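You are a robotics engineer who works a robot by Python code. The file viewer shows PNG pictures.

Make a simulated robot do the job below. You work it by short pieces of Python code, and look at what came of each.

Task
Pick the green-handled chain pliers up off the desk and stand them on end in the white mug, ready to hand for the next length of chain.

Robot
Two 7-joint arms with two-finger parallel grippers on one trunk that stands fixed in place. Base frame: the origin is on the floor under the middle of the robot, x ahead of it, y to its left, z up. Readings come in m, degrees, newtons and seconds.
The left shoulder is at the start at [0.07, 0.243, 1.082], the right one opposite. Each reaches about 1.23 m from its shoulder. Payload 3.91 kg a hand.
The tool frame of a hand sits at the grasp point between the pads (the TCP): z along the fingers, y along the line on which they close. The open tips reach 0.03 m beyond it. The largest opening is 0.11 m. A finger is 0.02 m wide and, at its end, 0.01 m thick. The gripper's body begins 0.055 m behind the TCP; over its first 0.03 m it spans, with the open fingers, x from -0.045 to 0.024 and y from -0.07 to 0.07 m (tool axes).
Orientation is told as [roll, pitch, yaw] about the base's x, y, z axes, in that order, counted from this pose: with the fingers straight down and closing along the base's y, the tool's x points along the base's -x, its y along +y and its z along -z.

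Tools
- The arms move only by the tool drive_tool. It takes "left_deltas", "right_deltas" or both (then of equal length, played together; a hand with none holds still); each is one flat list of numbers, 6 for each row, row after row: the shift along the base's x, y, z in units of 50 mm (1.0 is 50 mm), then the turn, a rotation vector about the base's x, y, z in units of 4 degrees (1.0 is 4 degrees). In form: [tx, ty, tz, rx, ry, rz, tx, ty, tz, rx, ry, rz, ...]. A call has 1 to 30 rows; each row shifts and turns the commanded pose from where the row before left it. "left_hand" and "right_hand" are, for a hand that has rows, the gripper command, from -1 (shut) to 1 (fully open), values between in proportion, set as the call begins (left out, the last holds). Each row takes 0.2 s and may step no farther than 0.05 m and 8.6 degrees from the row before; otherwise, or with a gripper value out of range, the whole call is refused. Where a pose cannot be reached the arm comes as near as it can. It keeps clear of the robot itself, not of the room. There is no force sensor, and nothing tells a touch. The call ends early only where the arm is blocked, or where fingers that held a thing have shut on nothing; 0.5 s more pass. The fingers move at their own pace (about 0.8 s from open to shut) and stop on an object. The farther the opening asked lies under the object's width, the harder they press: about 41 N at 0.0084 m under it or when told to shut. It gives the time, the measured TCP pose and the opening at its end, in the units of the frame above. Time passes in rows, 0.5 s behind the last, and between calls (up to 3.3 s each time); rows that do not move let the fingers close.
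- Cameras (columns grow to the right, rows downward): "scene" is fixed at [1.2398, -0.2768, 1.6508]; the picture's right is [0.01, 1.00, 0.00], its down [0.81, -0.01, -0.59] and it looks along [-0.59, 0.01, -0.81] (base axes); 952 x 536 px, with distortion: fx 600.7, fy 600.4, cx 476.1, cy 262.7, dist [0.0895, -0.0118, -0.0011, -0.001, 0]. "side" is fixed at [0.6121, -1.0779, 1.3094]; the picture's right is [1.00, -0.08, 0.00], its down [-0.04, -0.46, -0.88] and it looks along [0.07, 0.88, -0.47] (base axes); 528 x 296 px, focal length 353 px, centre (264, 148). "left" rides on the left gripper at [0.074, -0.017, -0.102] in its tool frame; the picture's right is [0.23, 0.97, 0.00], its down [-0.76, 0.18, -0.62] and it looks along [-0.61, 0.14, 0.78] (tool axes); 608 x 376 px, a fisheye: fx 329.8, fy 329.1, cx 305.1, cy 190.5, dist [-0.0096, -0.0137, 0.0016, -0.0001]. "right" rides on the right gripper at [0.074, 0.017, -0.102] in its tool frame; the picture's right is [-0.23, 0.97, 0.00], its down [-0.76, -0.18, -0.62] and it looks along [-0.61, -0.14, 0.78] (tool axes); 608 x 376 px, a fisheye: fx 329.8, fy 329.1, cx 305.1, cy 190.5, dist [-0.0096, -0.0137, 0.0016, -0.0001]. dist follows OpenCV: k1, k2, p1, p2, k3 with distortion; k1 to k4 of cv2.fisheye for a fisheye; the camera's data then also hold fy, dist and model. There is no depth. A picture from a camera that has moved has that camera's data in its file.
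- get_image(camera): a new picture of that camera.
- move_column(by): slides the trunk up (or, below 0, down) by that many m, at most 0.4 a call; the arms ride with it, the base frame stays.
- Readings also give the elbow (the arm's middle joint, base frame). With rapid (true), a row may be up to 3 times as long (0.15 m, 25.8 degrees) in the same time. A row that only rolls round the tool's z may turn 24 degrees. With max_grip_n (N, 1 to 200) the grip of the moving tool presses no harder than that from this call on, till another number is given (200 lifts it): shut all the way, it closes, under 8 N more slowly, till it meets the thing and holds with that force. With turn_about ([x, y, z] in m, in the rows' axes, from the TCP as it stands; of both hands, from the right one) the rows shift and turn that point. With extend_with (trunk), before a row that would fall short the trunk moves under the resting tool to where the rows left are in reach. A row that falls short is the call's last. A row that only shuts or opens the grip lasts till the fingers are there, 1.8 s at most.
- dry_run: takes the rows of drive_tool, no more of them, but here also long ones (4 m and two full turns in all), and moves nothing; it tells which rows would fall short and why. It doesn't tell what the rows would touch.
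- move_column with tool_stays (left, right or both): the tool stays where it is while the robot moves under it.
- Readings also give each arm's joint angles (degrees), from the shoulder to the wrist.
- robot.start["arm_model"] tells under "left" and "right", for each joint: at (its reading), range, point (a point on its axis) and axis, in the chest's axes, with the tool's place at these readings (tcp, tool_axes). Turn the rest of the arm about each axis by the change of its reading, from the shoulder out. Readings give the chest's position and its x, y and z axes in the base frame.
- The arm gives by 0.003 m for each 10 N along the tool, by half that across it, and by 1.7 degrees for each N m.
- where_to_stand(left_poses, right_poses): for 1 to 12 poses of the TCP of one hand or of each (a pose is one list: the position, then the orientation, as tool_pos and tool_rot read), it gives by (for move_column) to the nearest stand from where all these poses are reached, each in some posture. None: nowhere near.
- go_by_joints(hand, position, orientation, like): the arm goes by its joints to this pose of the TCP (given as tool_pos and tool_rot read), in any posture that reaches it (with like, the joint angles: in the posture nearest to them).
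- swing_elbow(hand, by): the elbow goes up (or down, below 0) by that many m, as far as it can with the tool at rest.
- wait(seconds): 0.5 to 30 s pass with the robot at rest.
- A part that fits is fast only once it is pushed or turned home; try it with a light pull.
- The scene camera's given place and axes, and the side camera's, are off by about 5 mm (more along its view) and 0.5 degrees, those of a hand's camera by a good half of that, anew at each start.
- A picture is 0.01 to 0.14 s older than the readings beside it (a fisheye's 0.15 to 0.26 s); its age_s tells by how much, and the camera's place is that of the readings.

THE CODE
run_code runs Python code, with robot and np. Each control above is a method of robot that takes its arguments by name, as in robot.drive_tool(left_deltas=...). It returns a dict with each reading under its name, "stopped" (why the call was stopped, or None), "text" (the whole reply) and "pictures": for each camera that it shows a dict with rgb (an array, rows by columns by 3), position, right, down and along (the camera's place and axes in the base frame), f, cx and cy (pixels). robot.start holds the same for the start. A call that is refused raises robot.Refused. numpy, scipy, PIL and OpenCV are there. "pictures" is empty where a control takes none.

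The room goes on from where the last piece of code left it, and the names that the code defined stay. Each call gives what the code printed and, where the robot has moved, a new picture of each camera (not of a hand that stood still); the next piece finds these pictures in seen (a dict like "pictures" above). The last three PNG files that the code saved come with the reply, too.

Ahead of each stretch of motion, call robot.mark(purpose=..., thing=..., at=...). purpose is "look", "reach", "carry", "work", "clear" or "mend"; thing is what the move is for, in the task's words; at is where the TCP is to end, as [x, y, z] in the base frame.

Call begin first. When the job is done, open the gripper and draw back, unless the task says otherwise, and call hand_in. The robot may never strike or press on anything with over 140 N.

Request:
begin()

```text
The code runs in /workdir/runs/start0.
time_s: 0.0
left_tool_pos: [0.8107, -0.0157, 1.1016]
left_tool_rot: [0.1, 0.1, -0.1]
left_width: 0.1102
left_joint angles: [88.5, 19.3, -63.8, 87.2, 86.8, -115.4, 66.8]
left_elbow: [0.5933, 0.39, 1.0846]
right_tool_pos: [0.4493, -0.5549, 1.1051]
right_tool_rot: [0.1, 0.1, 0.0]
right_width: 0.1099
right_joint angles: [31.7, 118.9, -19.9, 127.4, 118.0, -86.4, 23.8]
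right_elbow: [-0.0302, -0.7235, 1.3142]
trunk travel left (down, up): [-0.527, 0.413]
chest position: [0.0089, -0.0038, 1.0808]
chest axes: [[1.0, -0.0002, -0.0073], [0.0002, 1.0, 0.0036], [0.0073, -0.0036, 1.0]]
at 0 s; pictures: scene, right, left, side
```

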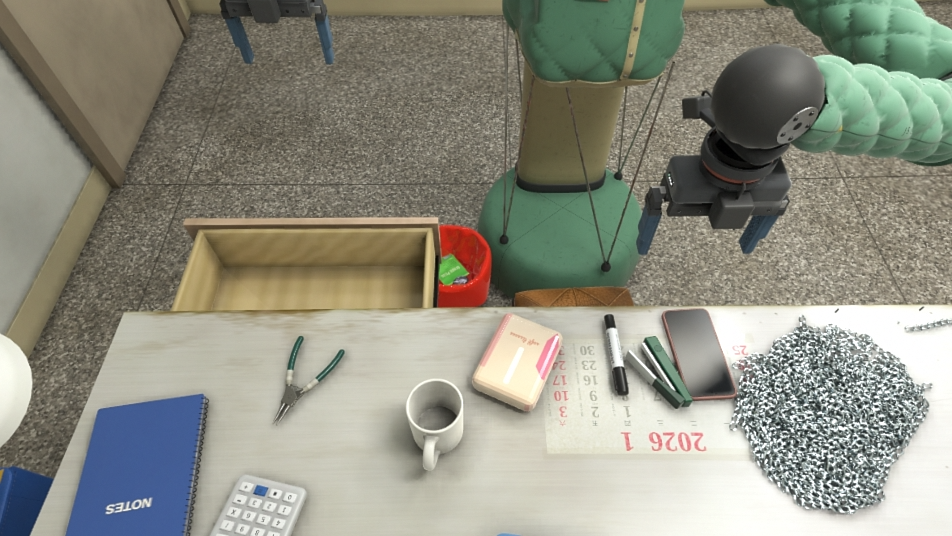

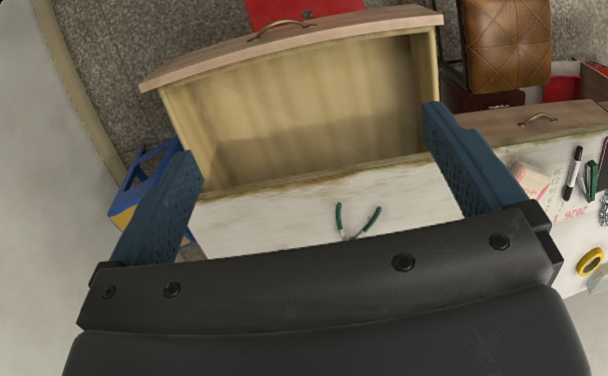

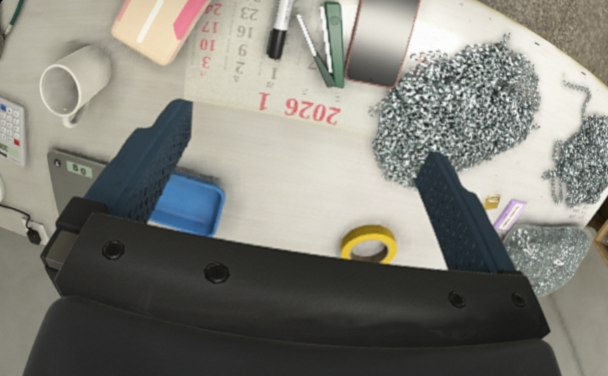

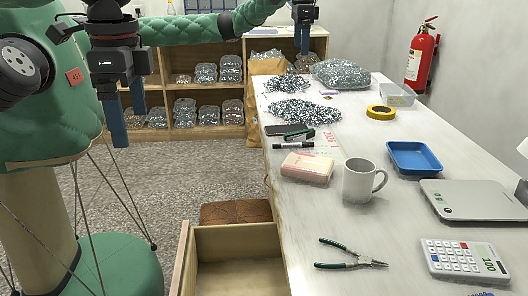

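```python
import cv2, json
from PIL import Image
S=robot.start
print(S.keys())
P=S['pictures']
for k,p in P.items():
    print(k,{a:(b if a!='rgb' else b.shape) for a,b in p.items()})
print(S['arm_model'])
def crop(p,box,s,name):
    im=Image.fromarray(np.asarray(p['rgb']).astype(np.uint8)).crop(box)
    im=im.resize((im.width*s,im.height*s),Image.BICUBIC); im.save(name)
crop(P['scene'],(250,320,370,440),8,'a.png')
crop(P['scene'],(380,360,500,480),8,'b.png')
crop(P['side'],(300,140,420,290),7,'c.png')
```

```text
dict_keys(['stopped', 'text', 'time_s', 'left_tool_pos', 'left_tool_rot', 'left_width', 'left_joint angles', 'left_elbow', 'right_tool_pos', 'right_tool_rot', 'right_width', 'right_joint angles', 'right_elbow', 'trunk travel left (down, up)', 'chest position', 'chest axes', 'pictures', 'arm_model'])
scene {'position': array([ 1.2398, -0.2768,  1.6508]), 'right': array([0.013 , 0.9999, 0.    ]), 'down': array([ 0.8074, -0.0105, -0.5899]), 'along': array([-0.5899,  0.0076, -0.8075]), 'f': 600.7, 'cx': 476.1, 'cy': 262.7, 'fy': 600.4, 'dist': array([ 0.0895, -0.0118, -0.0011, -0.001 ,  0.    ]), 'model': 'radial', 'age_s': 0.025, 'rgb': (536, 952, 3)}
right {'position': array([ 0.3753, -0.536 ,  1.2089]), 'right': array([0.2284, 0.9735, 0.0013]), 'down': array([ 0.7628, -0.1799,  0.6212]), 'along': array([ 0.6049, -0.1409, -0.7837]), 'f': 329.8, 'cx': 305.1, 'cy': 190.5, 'fy': 329.1, 'dist': array([-0.0096, -0.0137,  0.0016, -0.0001]), 'model': 'fisheye', 'age_s': 0.165, 'rgb': (376, 608, 3)}
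left {'position': array([ 0.7384, -0.0322,  1.2033]), 'right': array([-2.265e-01,  9.740e-01, -8.000e-04]), 'down': array([0.7614, 0.1776, 0.6235]), 'along': array([ 0.6074,  0.1407, -0.7818]), 'f': 329.8, 'cx': 305.1, 'cy': 190.5, 'fy': 329.1, 'dist': array([-0.0096, -0.0137,  0.0016, -0.0001]), 'model': 'fisheye', 'age_s': 0.184, 'rgb': (376, 608, 3)}
side {'position': array([ 0.6121, -1.0779,  1.3094]), 'right': array([ 0.9965, -0.0834,  0.    ]), 'down': array([-0.0389, -0.4645, -0.8847]), 'along': array([ 0.0737,  0.8816, -0.4662]), 'f': 352.7, 'cx': 264.0, 'cy': 148.0, 'age_s': 0.046, 'rgb': (296, 528, 3)}
{'left': {'at': [88.54, 19.27, -63.78, 87.18, 86.8, -115.36, 66.84], 'range': [[-66.0, 170.0], [-23.0, 147.0], [-147.0, 147.0], [2.0, 144.0], [-164.0, 164.0], [-115.0, 115.0], [-172.0, 172.0]], 'point': [[0.0621, 0.1597, 0.0006], [0.0621, 0.2464, 0.0003], [0.2152, 0.2999, -0.0027], [0.5838, 0.3934, 0.0067], [0.6741, 0.2749, 0.0752], [0.7929, -0.0062, 0.2238], [0.7937, -0.0066, 0.1688]], 'axis': [[0.0, -1.0, 0.0036], [0.0182, 0.0036, 0.9998], [-0.9438, -0.3299, 0.0183], [0.1294, -0.4203, -0.8981], [-0.35, 0.8281, -0.4379], [-0.9191, -0.3939, -0.0103], [-0.0137, 0.0058, 0.9999]], 'slides': [False, False, False, False, False, False, False], 'tcp': [0.7955, -0.0073, 0.0339], 'tool_axes': [[-0.9999, -0.0008, -0.0136], [-0.0007, 1.0, -0.0058], [0.0137, -0.0058, -0.9999]]}, 'right': {'at': [31.75, 118.86, -19.88, 127.4, 118.02, -86.43, 23.76], 'range': [[-66.0, 170.0], [-23.0, 147.0], [-147.0, 147.0], [2.0, 144.0], [-164.0, 164.0], [-115.0, 115.0], [-172.0, 172.0]], 'point': [[0.062, -0.152, 0.0017], [0.062, -0.2386, 0.002], [0.0203, -0.3805, 0.0688], [-0.0415, -0.7175, 0.2339], [0.1185, -0.6829, 0.2434], [0.4289, -0.5466, 0.2257], [0.4296, -0.5469, 0.1707]], 'axis': [[0.0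, -1.0, 0.0036], [-0.8465, -0.0019, -0.5324], [-0.257, -0.8743, 0.4117], [-0.1506, 0.4571, 0.8766], [0.9144, 0.4013, -0.0522], [0.4024, -0.9154, 0.0105], [0.0134, -0.0055, -0.9999]], 'slides': [False, False, False, False, False, False, False], 'tcp': [0.4315, -0.5477, 0.0357], 'tool_axes': [[-0.9999, 0.0004, -0.0134], [0.0005, 1.0, -0.0055], [0.0134, -0.0055, -0.9999]]}}
at 0 s; pictures: a.png, b.png, c.png
```

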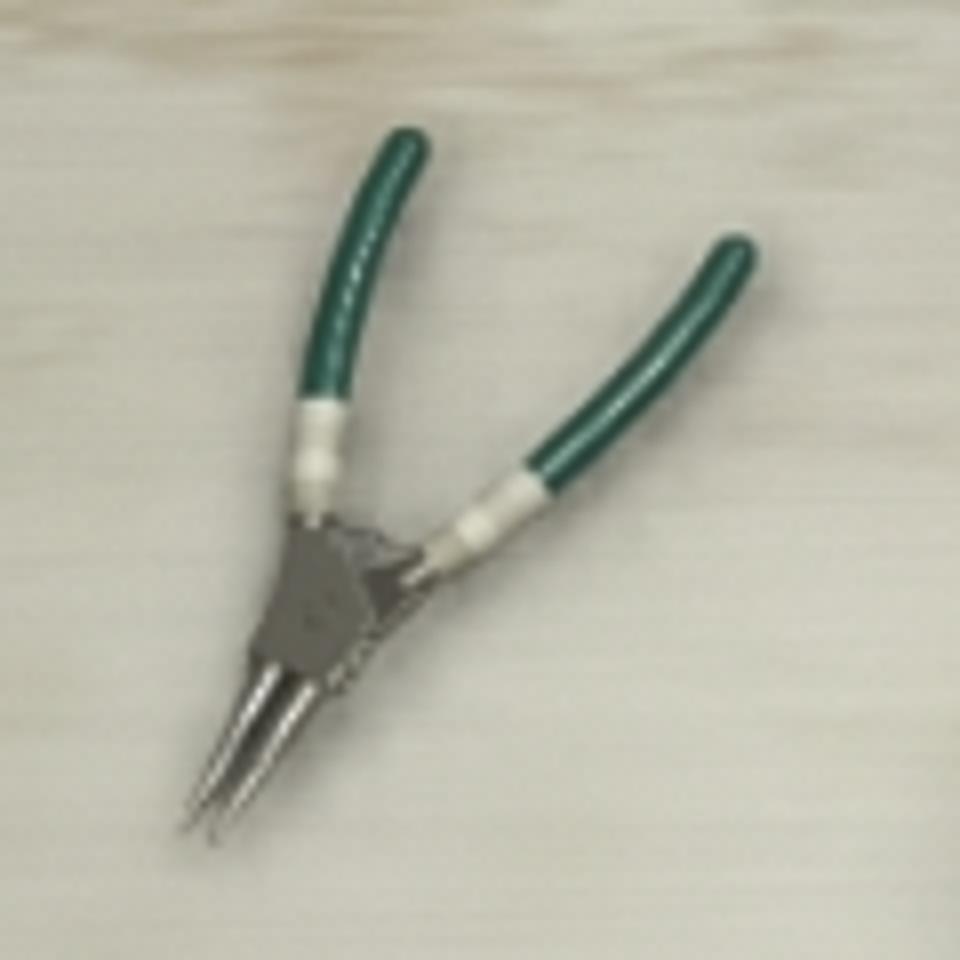

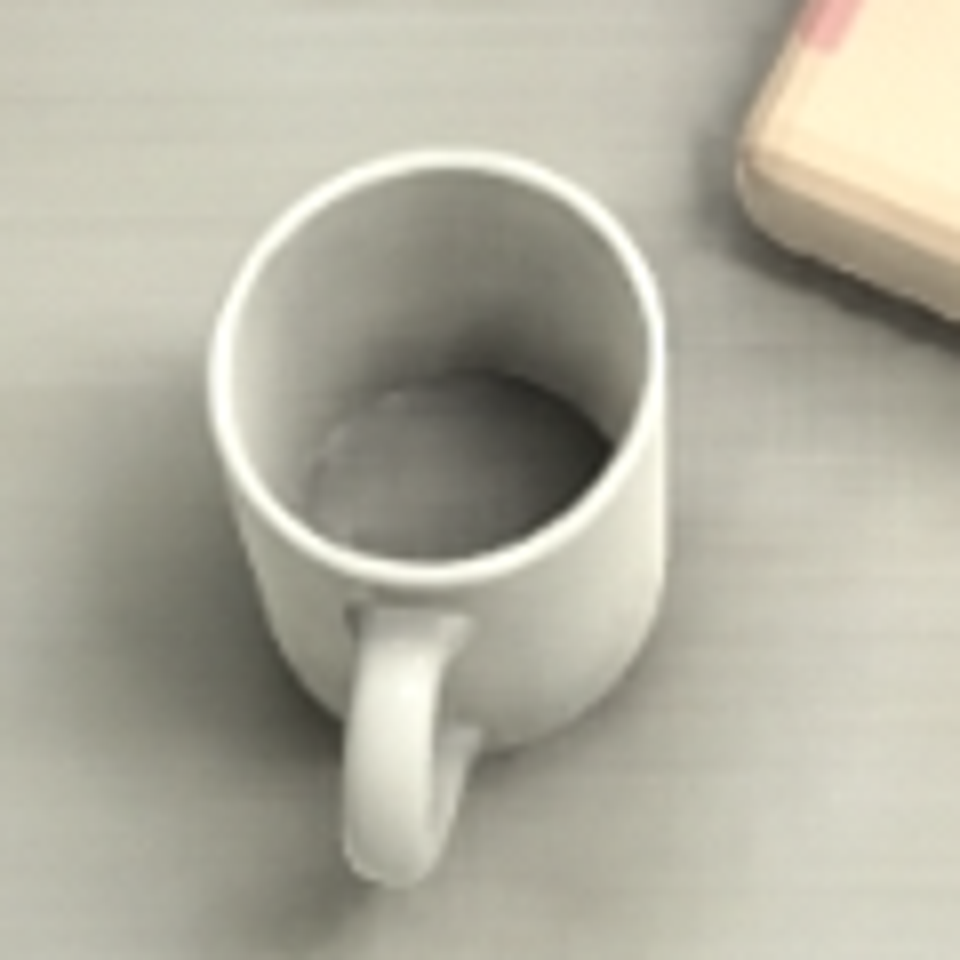

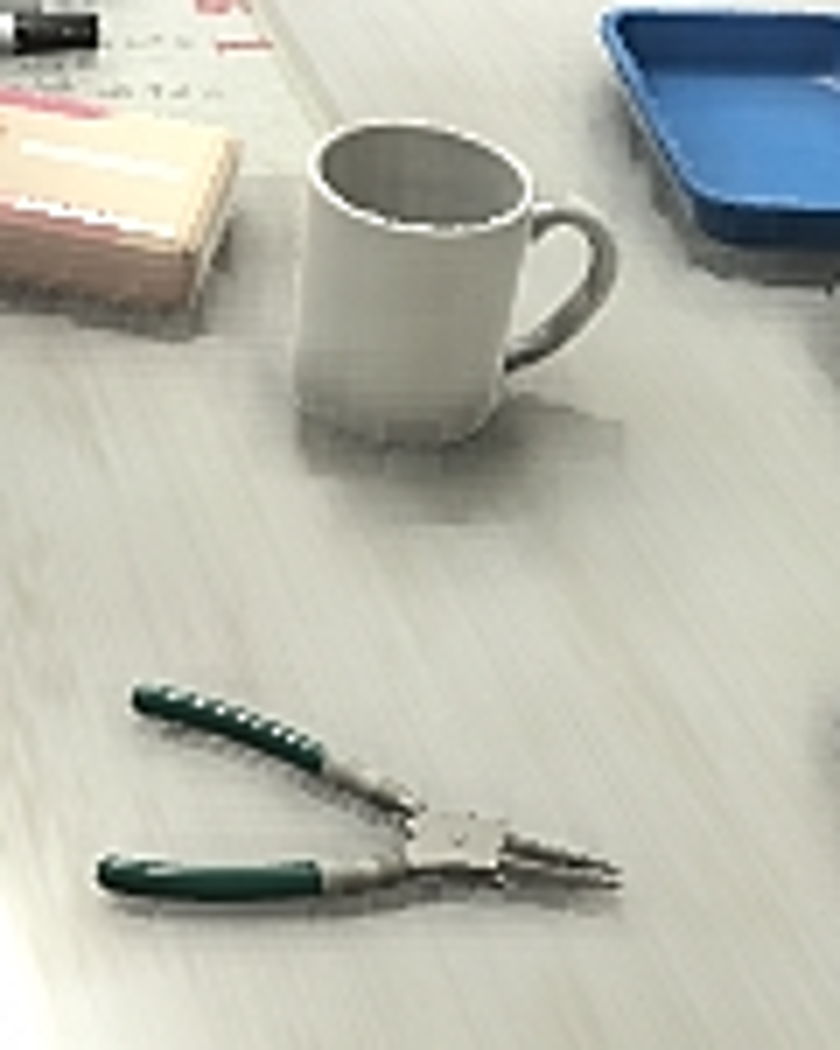

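```python
def ray(p,u,v):
    K=np.array([[p['f'],0,p['cx']],[0,p.get('fy',p['f']),p['cy']],[0,0,1.]])
    pt=np.array([[[u,v]]],float)
    m=p.get('model')
    if m=='fisheye': x,y=cv2.fisheye.undistortPoints(pt,K,np.array(p['dist'],float))[0,0]
    elif m=='radial': x,y=cv2.undistortPoints(pt,K,np.array(p['dist'],float))[0,0]
    else: x,y=(u-p['cx'])/p['f'],(v-p['cy'])/p['f']
    d=x*np.array(p['right'])+y*np.array(p['down'])+np.array(p['along'])
    return np.array(p['position'],float),d/np.linalg.norm(d)
def proj(p,X):
    X=np.atleast_2d(np.array(X,float))-np.array(p['position'])
    C=np.stack([X@np.array(p['right']),X@np.array(p['down']),X@np.array(p['along'])],1)
    K=np.array([[p['f'],0,p['cx']],[0,p.get('fy',p['f']),p['cy']],[0,0,1.]])
    m=p.get('model')
    if m=='fisheye': return cv2.fisheye.projectPoints(C[None],np.zeros(3),np.zeros(3),K,np.array(p['dist'],float))[0][0]
    d=np.array(p['dist'],float) if m=='radial' else np.zeros(5)
    return cv2.projectPoints(C,np.zeros(3),np.zeros(3),K,d)[0][:,0]
def tri(*rs):
    A=np.zeros((3,3));b=np.zeros(3)
    for o,d in rs:
        M=np.eye(3)-np.outer(d,d);A+=M;b+=M@o
    X=np.linalg.solve(A,b)
    return X,[round(float(np.linalg.norm(np.cross(X-o,d))),4) for o,d in rs]
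def onz(r,z):
    o,d=r; return o+d*(z-o[2])/d[2]
np.set_printoptions(precision=4,suppress=True)
sc=lambda x,y,x0=250,y0=320:ray(P['scene'],x0+(x+.5)/8-.5,y0+(y+.5)/8-.5)
sd=lambda x,y:ray(P['side'],300+(x+.5)/7-.5,140+(y+.5)/7-.5)
pts={'hA_end':((408,142),(108,875)),'hB_end':((738,252),(143,698)),'hA_white':((325,400),(322,878)),'hB_white':((540,478),(322,760)),'pivot':((313,620),(460,842)),'tipA':((183,832),(620,884)),'tipB':((212,842),(612,868))}
for k,(a,b) in pts.items(): print(k,*tri(sc(*a),sd(*b)))
print('rim',*tri(sc(437,366,380,360),sd(420,175)))
crop(P['right'],(310,180,410,260),9,'a.png')
crop(P['left'],(0,0,140,140),7,'b.png')
```

```text
hA_end [ 0.7525 -0.5633  0.7703] [0.0073, 0.0073]
hB_end [ 0.7791 -0.4925  0.7708] [0.0069, 0.0069]
hA_white [ 0.812  -0.5704  0.772 ] [0.0085, 0.0085]
hB_white [ 0.8275 -0.5249  0.7712] [0.0064, 0.0064]
pivot [ 0.8569 -0.5632  0.7733] [0.0065, 0.0065]
tipA [ 0.8976 -0.5808  0.7713] [0.0069, 0.0069]
tipB [ 0.8987 -0.5747  0.7707] [0.006, 0.006]
rim [ 0.911  -0.333   0.8608] [0.0052, 0.0052]
at 0 s; pictures: a.png, b.png
```

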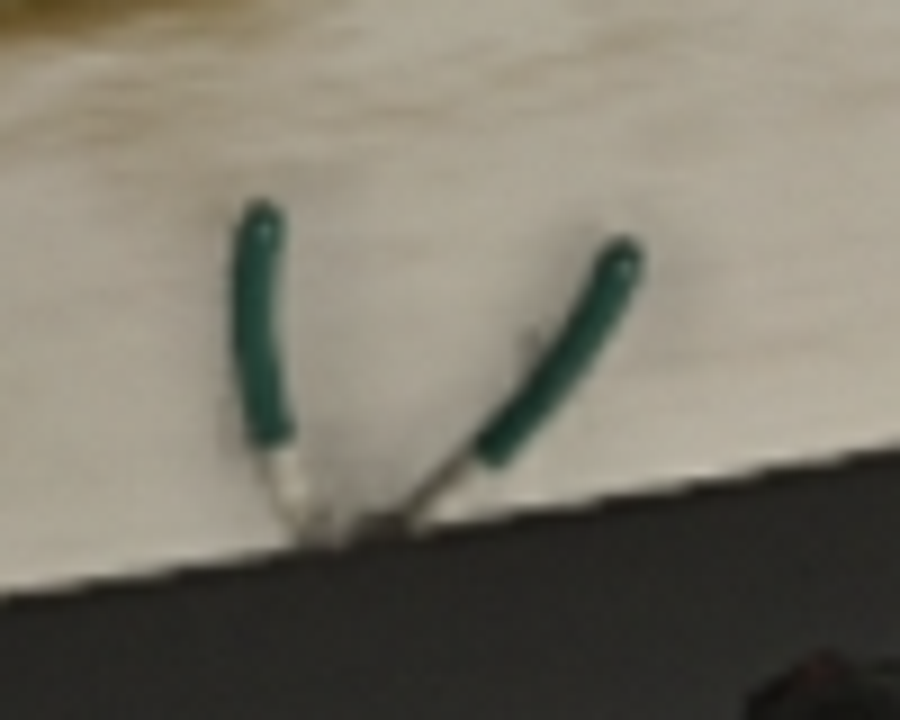

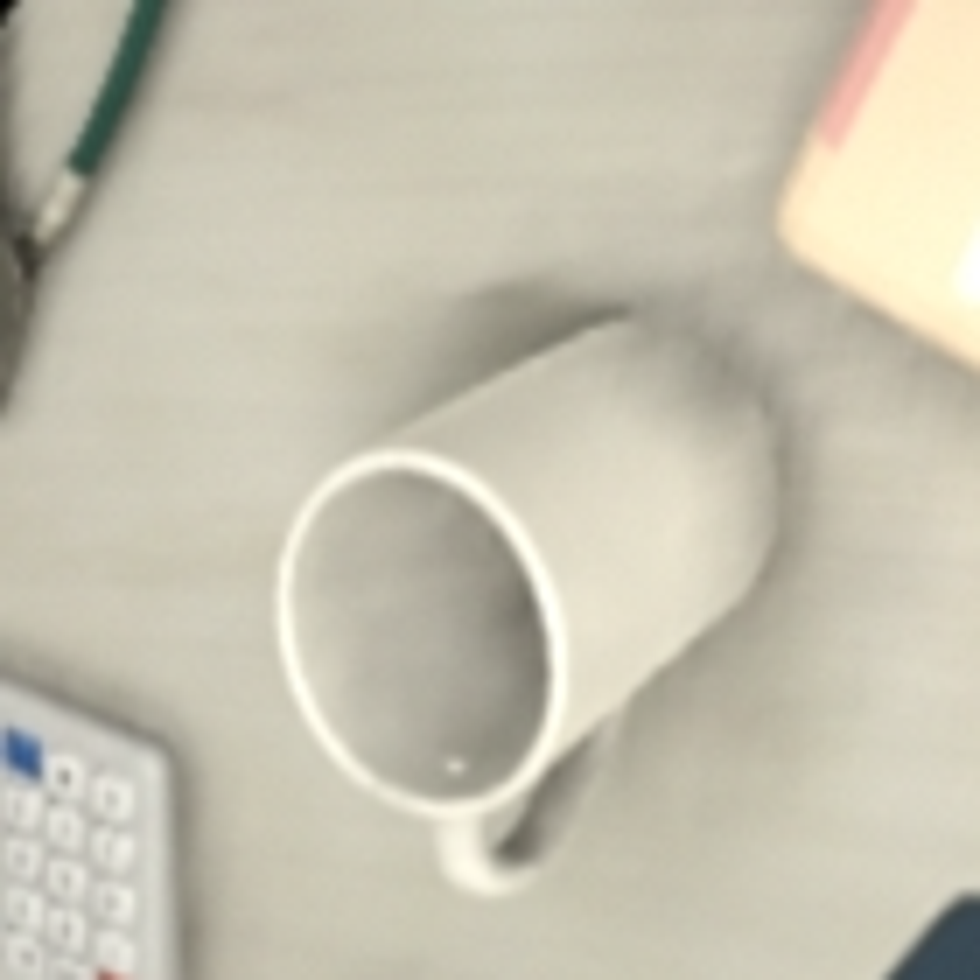

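```python
rr=lambda x,y:ray(P['right'],310+(x+.5)/9-.5,180+(y+.5)/9-.5)
ll=lambda x,y:ray(P['left'],(x+.5)/7-.5,(y+.5)/7-.5)
for k,q in {'hA_end':(260,222),'hB_end':(620,260),'hA_white':(273,445),'hB_white':(487,455)}.items():
    print(k,*tri(sc(*pts[k][0]),rr(*q)),*tri(sd(*pts[k][1]),rr(*q)))
print('hBw',*tri(rr(487,455),ll(80,170)),*tri(sc(540,478),ll(80,170)))
print('rim',*tri(sc(437,366,380,360),ll(422,634)),*tri(sd(420,175),ll(422,634)))
crop(P['scene'],(460,290,780,470),4,'a.png')
crop(P['left'],(100,0,430,150),4,'b.png')
crop(P['right'],(490,110,608,290),6,'c.png')
```

```text
hA_end [ 0.7498 -0.561   0.7777] [0.0033, 0.0033] [ 0.7593 -0.5652  0.7671] [0.0008, 0.0008]
hB_end [ 0.7767 -0.492   0.7774] [0.0041, 0.0041] [ 0.7852 -0.4954  0.7688] [0.0007, 0.0007]
hA_white [ 0.8083 -0.5676  0.7798] [0.0038, 0.0038] [ 0.8203 -0.5726  0.7683] [0.0009, 0.0009]
hB_white [ 0.8249 -0.5243  0.7772] [0.0041, 0.0041] [ 0.8329 -0.5283  0.7703] [0.0006, 0.0006]
hBw [ 0.836  -0.5277  0.7672] [0.0007, 0.0007] [ 0.83   -0.5163  0.7806] [0.0043, 0.0043]
rim [ 0.9097 -0.3276  0.8627] [0.0036, 0.0036] [ 0.9162 -0.3307  0.8556] [0.0012, 0.0012]
at 0 s; pictures: a.png, b.png, c.png
```

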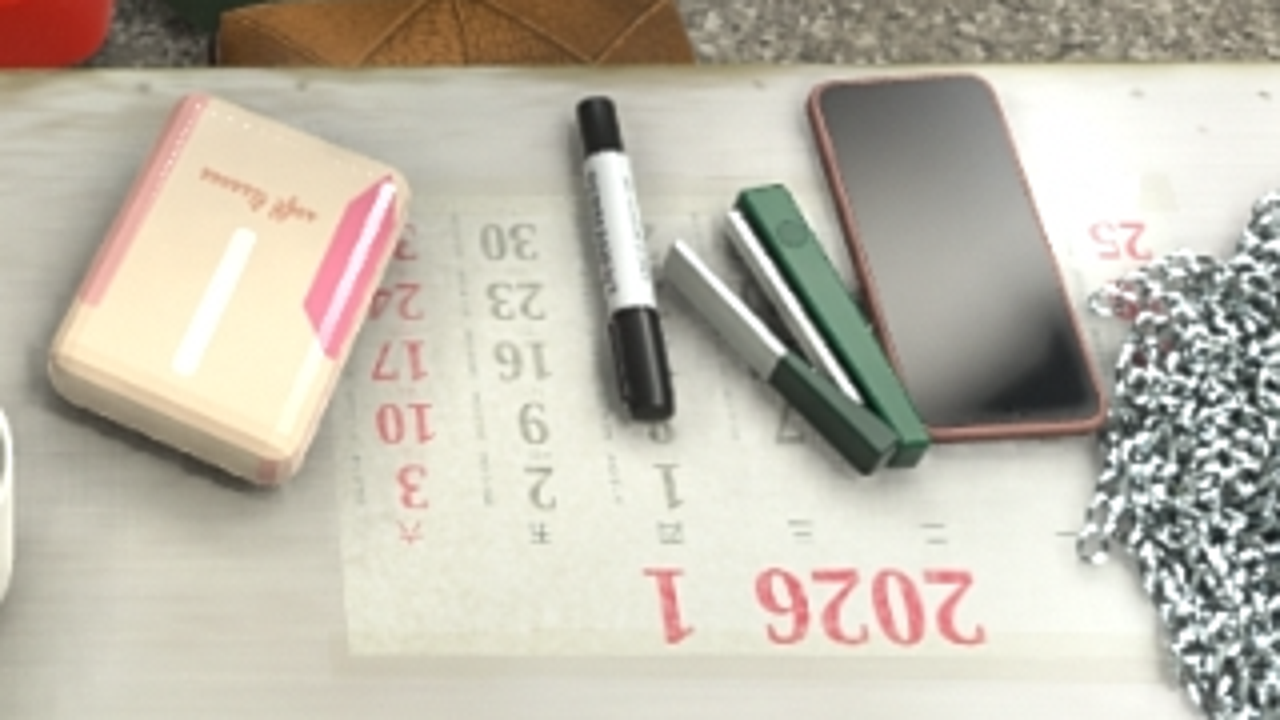

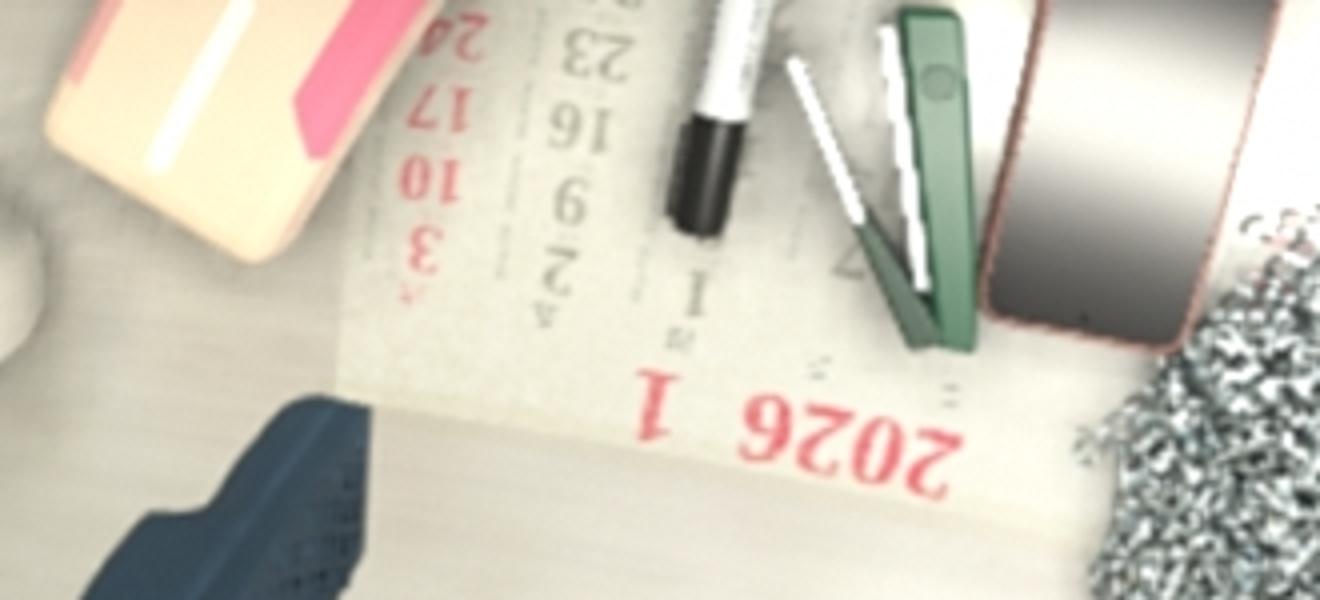

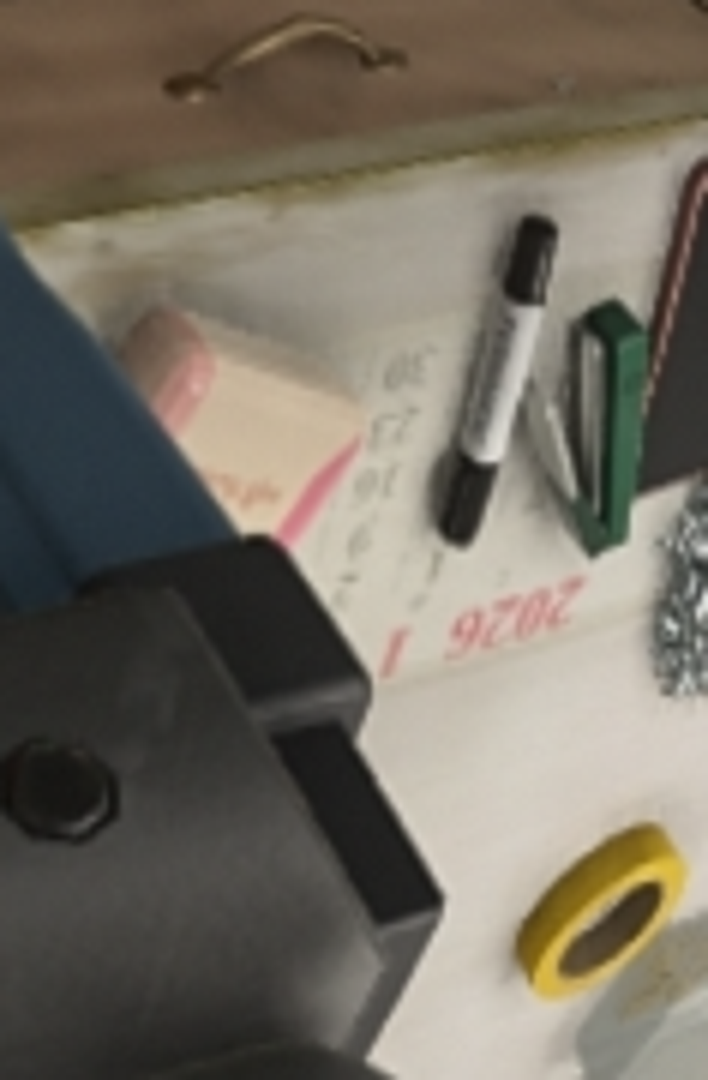

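```python
from scipy.optimize import least_squares
from scipy.spatial.transform import Rotation as Rot
def px(x,y,x0,y0,s): return (x0+(x+.5)/s-.5,y0+(y+.5)/s-.5)
pics={'scene0':('scene',P['scene']),'side0':('side',P['side']),'left0':('left',P['left']),'right0':('right',P['right'])}
obs=[]
for k,(a,b) in pts.items():
    obs+= [(k,'scene0',px(*a,250,320,8)),(k,'side0',px(*b,300,140,7))]
for k,q in {'hA_end':(260,222),'hB_end':(620,260),'hA_white':(273,445),'hB_white':(487,455)}.items(): obs.append((k,'right0',px(*q,310,180,9)))
obs.append(('hB_white','left0',px(80,170,0,0,7)))
obs+=[('rim','scene0',px(437,366,380,360,8)),('rim','side0',px(420,175,300,140,7)),('rim','left0',px(422,634,0,0,7))]
for k,a,b,c in [('d_1',(672,605),(655,405),(396,652)),('d_0',(897,607),(878,451),(529,615)),('d_6',(783,604),(767,428),(465,638)),('d_9',(535,424),(570,201),(358,541)),('d_16',(524,361),(582,129),(377,485)),('d_3',(412,487),(425,250),None),('d_10',(405,424),(430,180),None),('d_30',(510,241),None,(408,367)),('mk',(632,308),(720,118),(480,462)),('mk2',(603,152),None,(526,303))]:
    obs.append((k,'scene0',px(*a,460,290,4)))
    if b: obs.append((k,'left0',px(*b,100,0,4)))
    if c: obs.append((k,'right0',px(*c,490,110,6)))
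cams=['scene','side','left','right']
def corr(p,d):
    R=np.stack([p['right'],p['down'],p['along']],1)
    R2=R@Rot.from_rotvec(d[3:]).as_matrix()
    q=dict(p);q['position']=np.array(p['position'])+R@d[:3]
    q['right'],q['down'],q['along']=R2.T
    return q
def BA(obs,flat):
    names=sorted({o[0] for o in obs})
    X0=np.array([tri(*[ray(pics[o[1]][1],*o[2]) for o in obs if o[0]==n])[0] for n in names])
    sig={'scene':np.r_[.004,.004,.007,[np.radians(.4)]*3],'side':np.r_[.004,.004,.007,[np.radians(.4)]*3],'left':np.r_[.002,.002,.004,[np.radians(.25)]*3],'right':np.r_[.002,.002,.004,[np.radians(.25)]*3]}
    def f(v):
        D=dict(zip(cams,v[:24].reshape(4,6)));zd=v[24];X=dict(zip(names,v[25:].reshape(-1,3)))
        C={k:corr(p,D[c]) for k,(c,p) in pics.items()}
        r=[D[c]/sig[c] for c in cams]
        for n,k,uv in obs: r.append((proj(C[k],X[n])[0]-uv)/0.6)
        for n in names:
            if n.startswith('d_'): r.append([(X[n][2]-zd)/.0003])
            elif n in flat: r.append([(X[n][2]-zd-.006)/.002])
        return np.concatenate(r)
    s=least_squares(f,np.r_[np.zeros(24),.76,X0.ravel()],loss='soft_l1')
    v=s.x; cov=np.linalg.inv(s.jac.T@s.jac); sdv=np.sqrt(np.diag(cov))
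    D=dict(zip(cams,v[:24].reshape(4,6)));X=dict(zip(names,v[25:].reshape(-1,3)))
    print('cost',s.cost,'zd',v[24],sdv[24])
    for c in cams: print(c,D[c][:3],np.degrees(D[c][3:]))
    for i,n in enumerate(names): print(n,X[n],sdv[25+3*i:28+3*i])
    return D,v[24],X
D,zd,X=BA(obs,set(pts))
Cs=corr(P['scene'],D['scene']);Cd=corr(P['side'],D['side'])
zr=X['rim'][2]
for q in [(209,385),(232,385),(648,340),(666,340),(450,148),(450,168),(430,563),(430,585)]:
    w=onz(ray(Cs,*px(*q,380,360,8)),zr);print(q,w,np.linalg.norm(w-X['rim']))
```

```text
cost 14.472503675062214 zd 0.7605551056897305 0.004045220728555066
scene [ 0.0004  0.0014 -0.0041] [-0.6095 -0.2175 -0.0918]
side [ 0.     -0.0008  0.0031] [-0.1344  0.0101  0.1104]
left [-0.0008  0.      0.    ] [-0.049  -0.052   0.1741]
right [ 0.0001 -0.0007 -0.0015] [ 0.1894  0.0103 -0.3987]
d_0 [0.9354 0.0334 0.7605] [0.0033 0.003  0.0041]
d_1 [ 0.9346 -0.0493  0.7605] [0.0033 0.0027 0.0041]
d_10 [ 0.8635 -0.1418  0.7606] [0.003  0.0023 0.0041]
d_16 [ 0.8372 -0.0918  0.7606] [0.0029 0.0024 0.0041]
d_3 [ 0.8894 -0.1411  0.7606] [0.0031 0.0023 0.0041]
d_30 [ 0.784  -0.0909  0.7605] [0.003  0.0026 0.0041]
d_6 [ 0.935  -0.0082  0.7606] [0.0033 0.0028 0.0041]
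d_9 [ 0.8638 -0.0915  0.7606] [0.003  0.0025 0.0041]
hA_end [ 0.7581 -0.5642  0.7655] [0.003  0.0024 0.0041]
hA_white [ 0.818  -0.5708  0.7671] [0.0033 0.0025 0.0042]
hB_end [ 0.7846 -0.4935  0.7659] [0.003  0.0022 0.0041]
hB_white [ 0.8337 -0.5261  0.7666] [0.0031 0.0023 0.0041]
mk [ 0.8224 -0.0486  0.7755] [0.0029 0.0029 0.0044]
mk2 [ 0.7519 -0.0513  0.7762] [0.0029 0.0028 0.0042]
pivot [ 0.8631 -0.564   0.7678] [0.0032 0.0025 0.0042]
rim [ 0.9157 -0.3329  0.8536] [0.003  0.0021 0.0037]
tipA [ 0.9041 -0.5813  0.7663] [0.0033 0.0025 0.0041]
tipB [ 0.9055 -0.5755  0.766 ] [0.0034 0.0025 0.0041]
(209, 385) [ 0.9186 -0.3728  0.8536] 0.03996239290128679
(232, 385) [ 0.9187 -0.3688  0.8536] 0.035996174606587966
(648, 340) [ 0.9115 -0.2967  0.8536] 0.03648076690969199
(666, 340) [ 0.9115 -0.2936  0.8536] 0.03960207250550071
(450, 148) [ 0.875  -0.3324  0.8536] 0.040751256864124924
(450, 168) [ 0.8788 -0.3323  0.8536] 0.03690596983390433
(430, 563) [ 0.9505 -0.3334  0.8536] 0.03484751051165549
(430, 585) [ 0.9543 -0.3333  0.8536] 0.03862107546232543
at 0 s; pictures: none, as the robot has not moved
```

```python
R0=np.diag([-1.,1,-1])
def rpy2R(r): return Rot.from_euler('xyz',r,degrees=True).as_matrix()@R0
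def R2rpy(R): return Rot.from_matrix(R@R0.T).as_euler('xyz',degrees=True)
def rows_of(poses,p,R):
    out=[]
    for q,Q in poses:
        out+=list((np.array(q)-p)/.05)+list(np.degrees(Rot.from_matrix(Q@R.T).as_rotvec())/4)
        p,R=np.array(q),Q
    return [float(x) for x in out]
def slerp(A,B,s): return Rot.from_rotvec(s*Rot.from_matrix(B@A.T).as_rotvec()).as_matrix()@A
cp=np.array(S['right_tool_pos']);cR=rpy2R(S['right_tool_rot'])
mid=(X['hA_end']+X['hB_end'])/2;tip=(X['tipA']+X['tipB'])/2
a=tip-mid;a[2]=0;L=np.linalg.norm(a);a/=L
yaw=np.degrees(np.arctan2(a[1],a[0]));print(L,yaw)
g=mid+.022*a;g[2]=zd+.0315
Rg=rpy2R([0,0,yaw])
def Rplace(h):
    z=np.array([np.cos(np.radians(h)),np.sin(np.radians(h)),0]);x=np.array([0,0,1.]);return np.stack([x,np.cross(z,x),z],1)
mug=X['rim'].copy()
for h in (60,75,90,105,120):
    Rp=Rplace(h);pp=mug-.026*Rp[:,2]
    poses=[(g+[0,0,.07],Rg),(g,Rg),(g+[0,0,.08],Rg),((g+pp)/2*[1,1,0]+[0,0,.98],slerp(Rg,Rp,.5)),(np.r_[pp[:2],1.0],Rp),(np.r_[pp[:2],.885],Rp),(np.r_[pp[:2],.90]-.08*Rp[:,2],Rp)]
    r=robot.dry_run(right_deltas=rows_of(poses,cp,cR))
    print(h,np.degrees(Rot.from_matrix(Rp@Rg.T).magnitude()),r['text'])
crop(P['side'],(70,0,170,160),6,'a.png')
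crop(P['scene'],(620,30,860,270),4,'b.png')
crop(P['right'],(60,60,580,300),2,'c.png')
```

```text
0.1423047010742871 -20.381961033102186
60 125.6998852121958 every row is in reach
75 116.94291634028836 every row is in reach
90 109.01777878436657 every row is in reach
105 102.15093689083128 every row is in reach
120 96.59461234191687 right hand would fall short: row 5, 6, 7 (row 5: joint 5, 6 at its end (1 is at the shoulder); short by 0.018 m and 8.0 degrees; no clear posture reaches the last pose from here; with extend_with the robot looks for a place from which the rows are in reach)
at 0 s; pictures: scene, side, a.png, b.png, c.png
```

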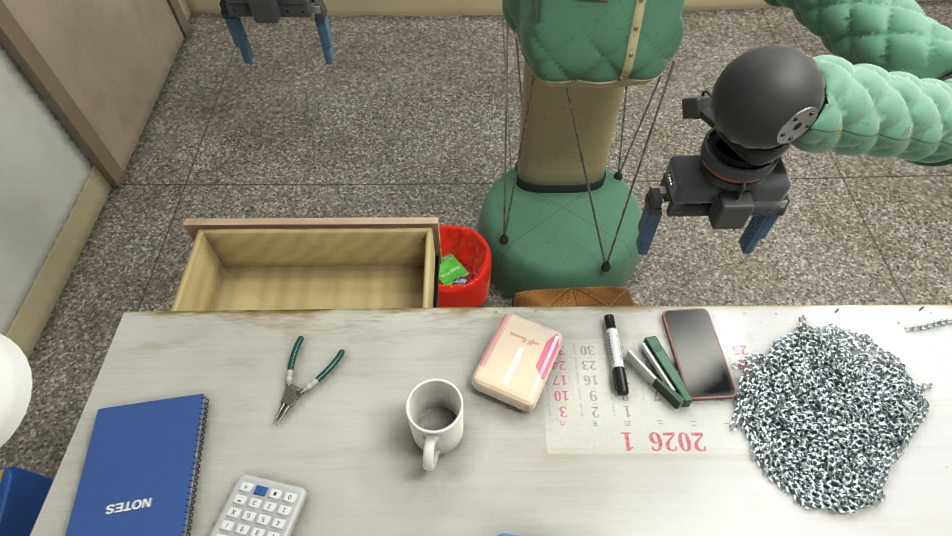

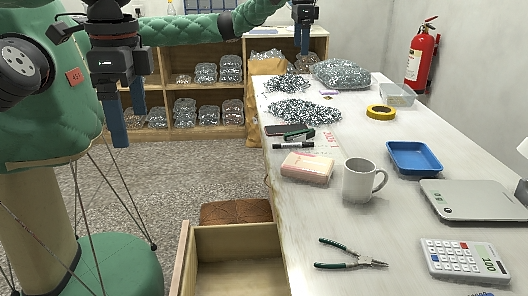

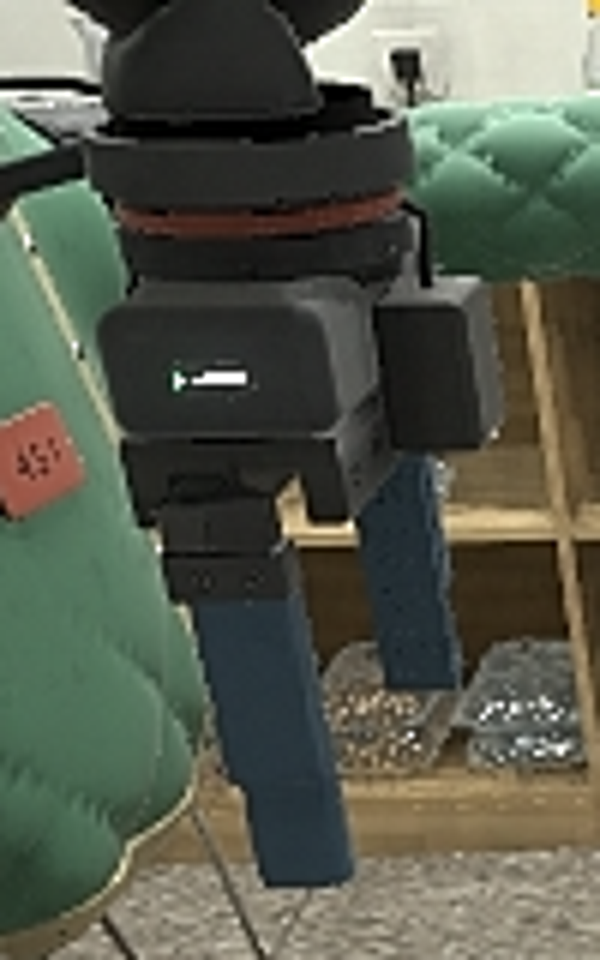

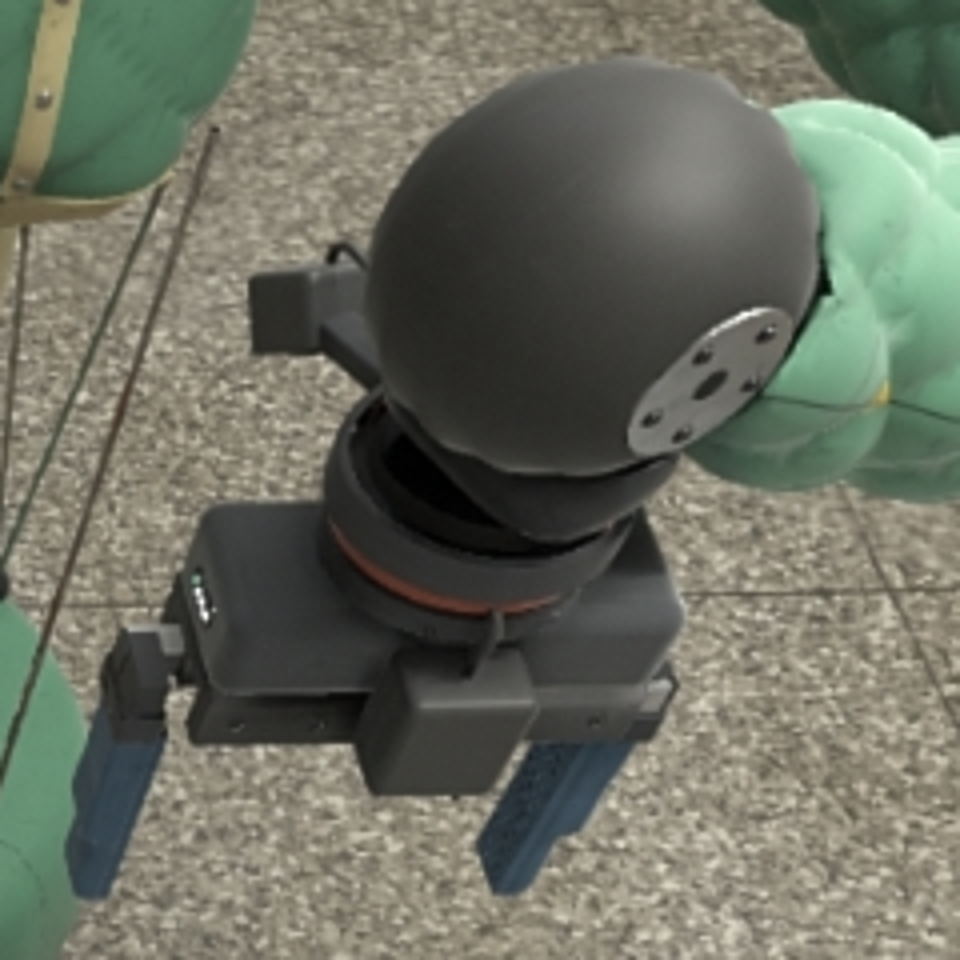

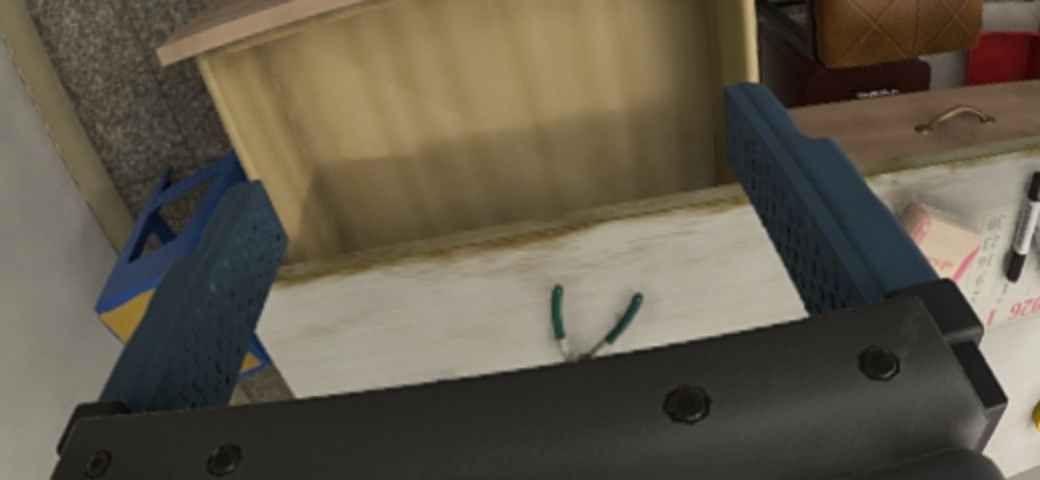

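```python
def ease(n):
    t=np.arange(1,n+1)/n; return t*t*(3-2*t)
def bez(pts_,s):
    q=[np.array(x,float) for x in pts_]
    while len(q)>1: q=[(1-s)*u+s*v for u,v in zip(q,q[1:])]
    return q[0]
def go(poses,**k):
    global cp,cR
    r=robot.drive_tool(right_deltas=rows_of(poses,cp,cR),**k)
    cp,cR=np.array(poses[-1][0]),poses[-1][1]
    print(r['text']);return r
pre=g+[0,0,.05]
poses=[(bez([cp,cp+[.15,.008,-.05],pre+[0,0,.11],pre],s),slerp(cR,Rg,s)) for s in ease(17)]
robot.mark(purpose='reach',thing='green-handled chain pliers',at=[float(x) for x in pre])
r1=go(poses,right_hand=1)
```

```text
time_s: 4.6
left_tool_pos: [0.8108, -0.0156, 1.1017]
left_tool_rot: [0.1, 0.1, -0.1]
left_width: 0.1102
left_joint angles: [88.7, 19.3, -63.7, 87.6, 86.9, -115.6, 67.2]
left_elbow: [0.5929, 0.3893, 1.0867]
right_tool_pos: [0.7915, -0.5364, 0.8451]
right_tool_rot: [0.1, -0.2, -20.2]
right_width: 0.1099
right_joint angles: [-47.4, 131.4, 19.6, 93.5, 119.2, -56.0, 39.1]
right_elbow: [0.3603, -0.6412, 1.3062]
right joints allow a turn about the tool's z of: [140.0, -210.0]
trunk travel left (down, up): [-0.527, 0.413]
chest position: [0.0122, -0.0029, 1.0801]
chest axes: [[0.9999, 0.0, -0.0104], [0.0, 1.0, 0.0031], [0.0104, -0.0031, 0.9999]]
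at 5 s; pictures: scene, right, side
```

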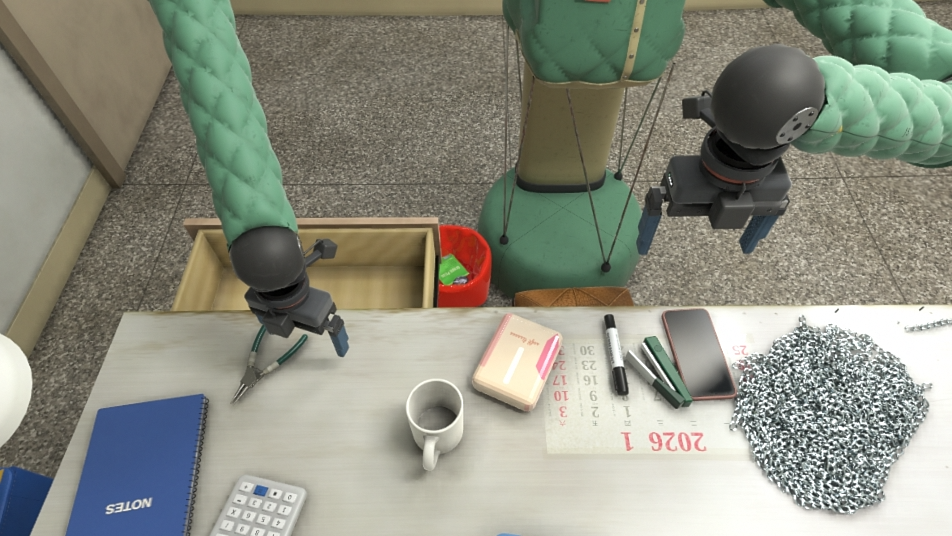

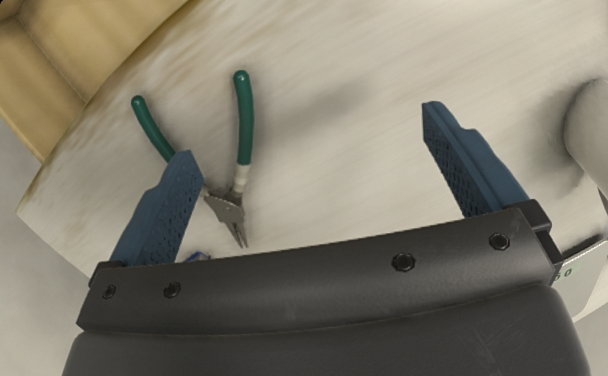

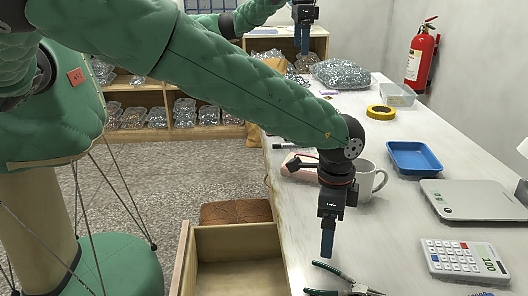

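```python
P1=dict(seen)
P2={c:robot.get_image(camera=c)['pictures'][c] for c in ('scene','right','side')}
for c in P2: print(c,np.abs(P2[c]['rgb'].astype(float)-P1[c]['rgb']).mean(),(np.abs(cv2.blur(P2[c]['rgb'].astype(float)-P1[c]['rgb'],(3,3))).max(2)>30).sum())
crop(P2['scene'],(210,300,330,420),8,'a.png')
crop(P2['right'],(110,55,290,255),5,'b.png')
crop(P2['side'],(285,220,405,296),8,'c.png')
```

```text
scene 0.8586557757431331 0
right 1.1634690532848078 0
side 0.9225041803166804 0
at 5 s; pictures: a.png, b.png, c.png
```

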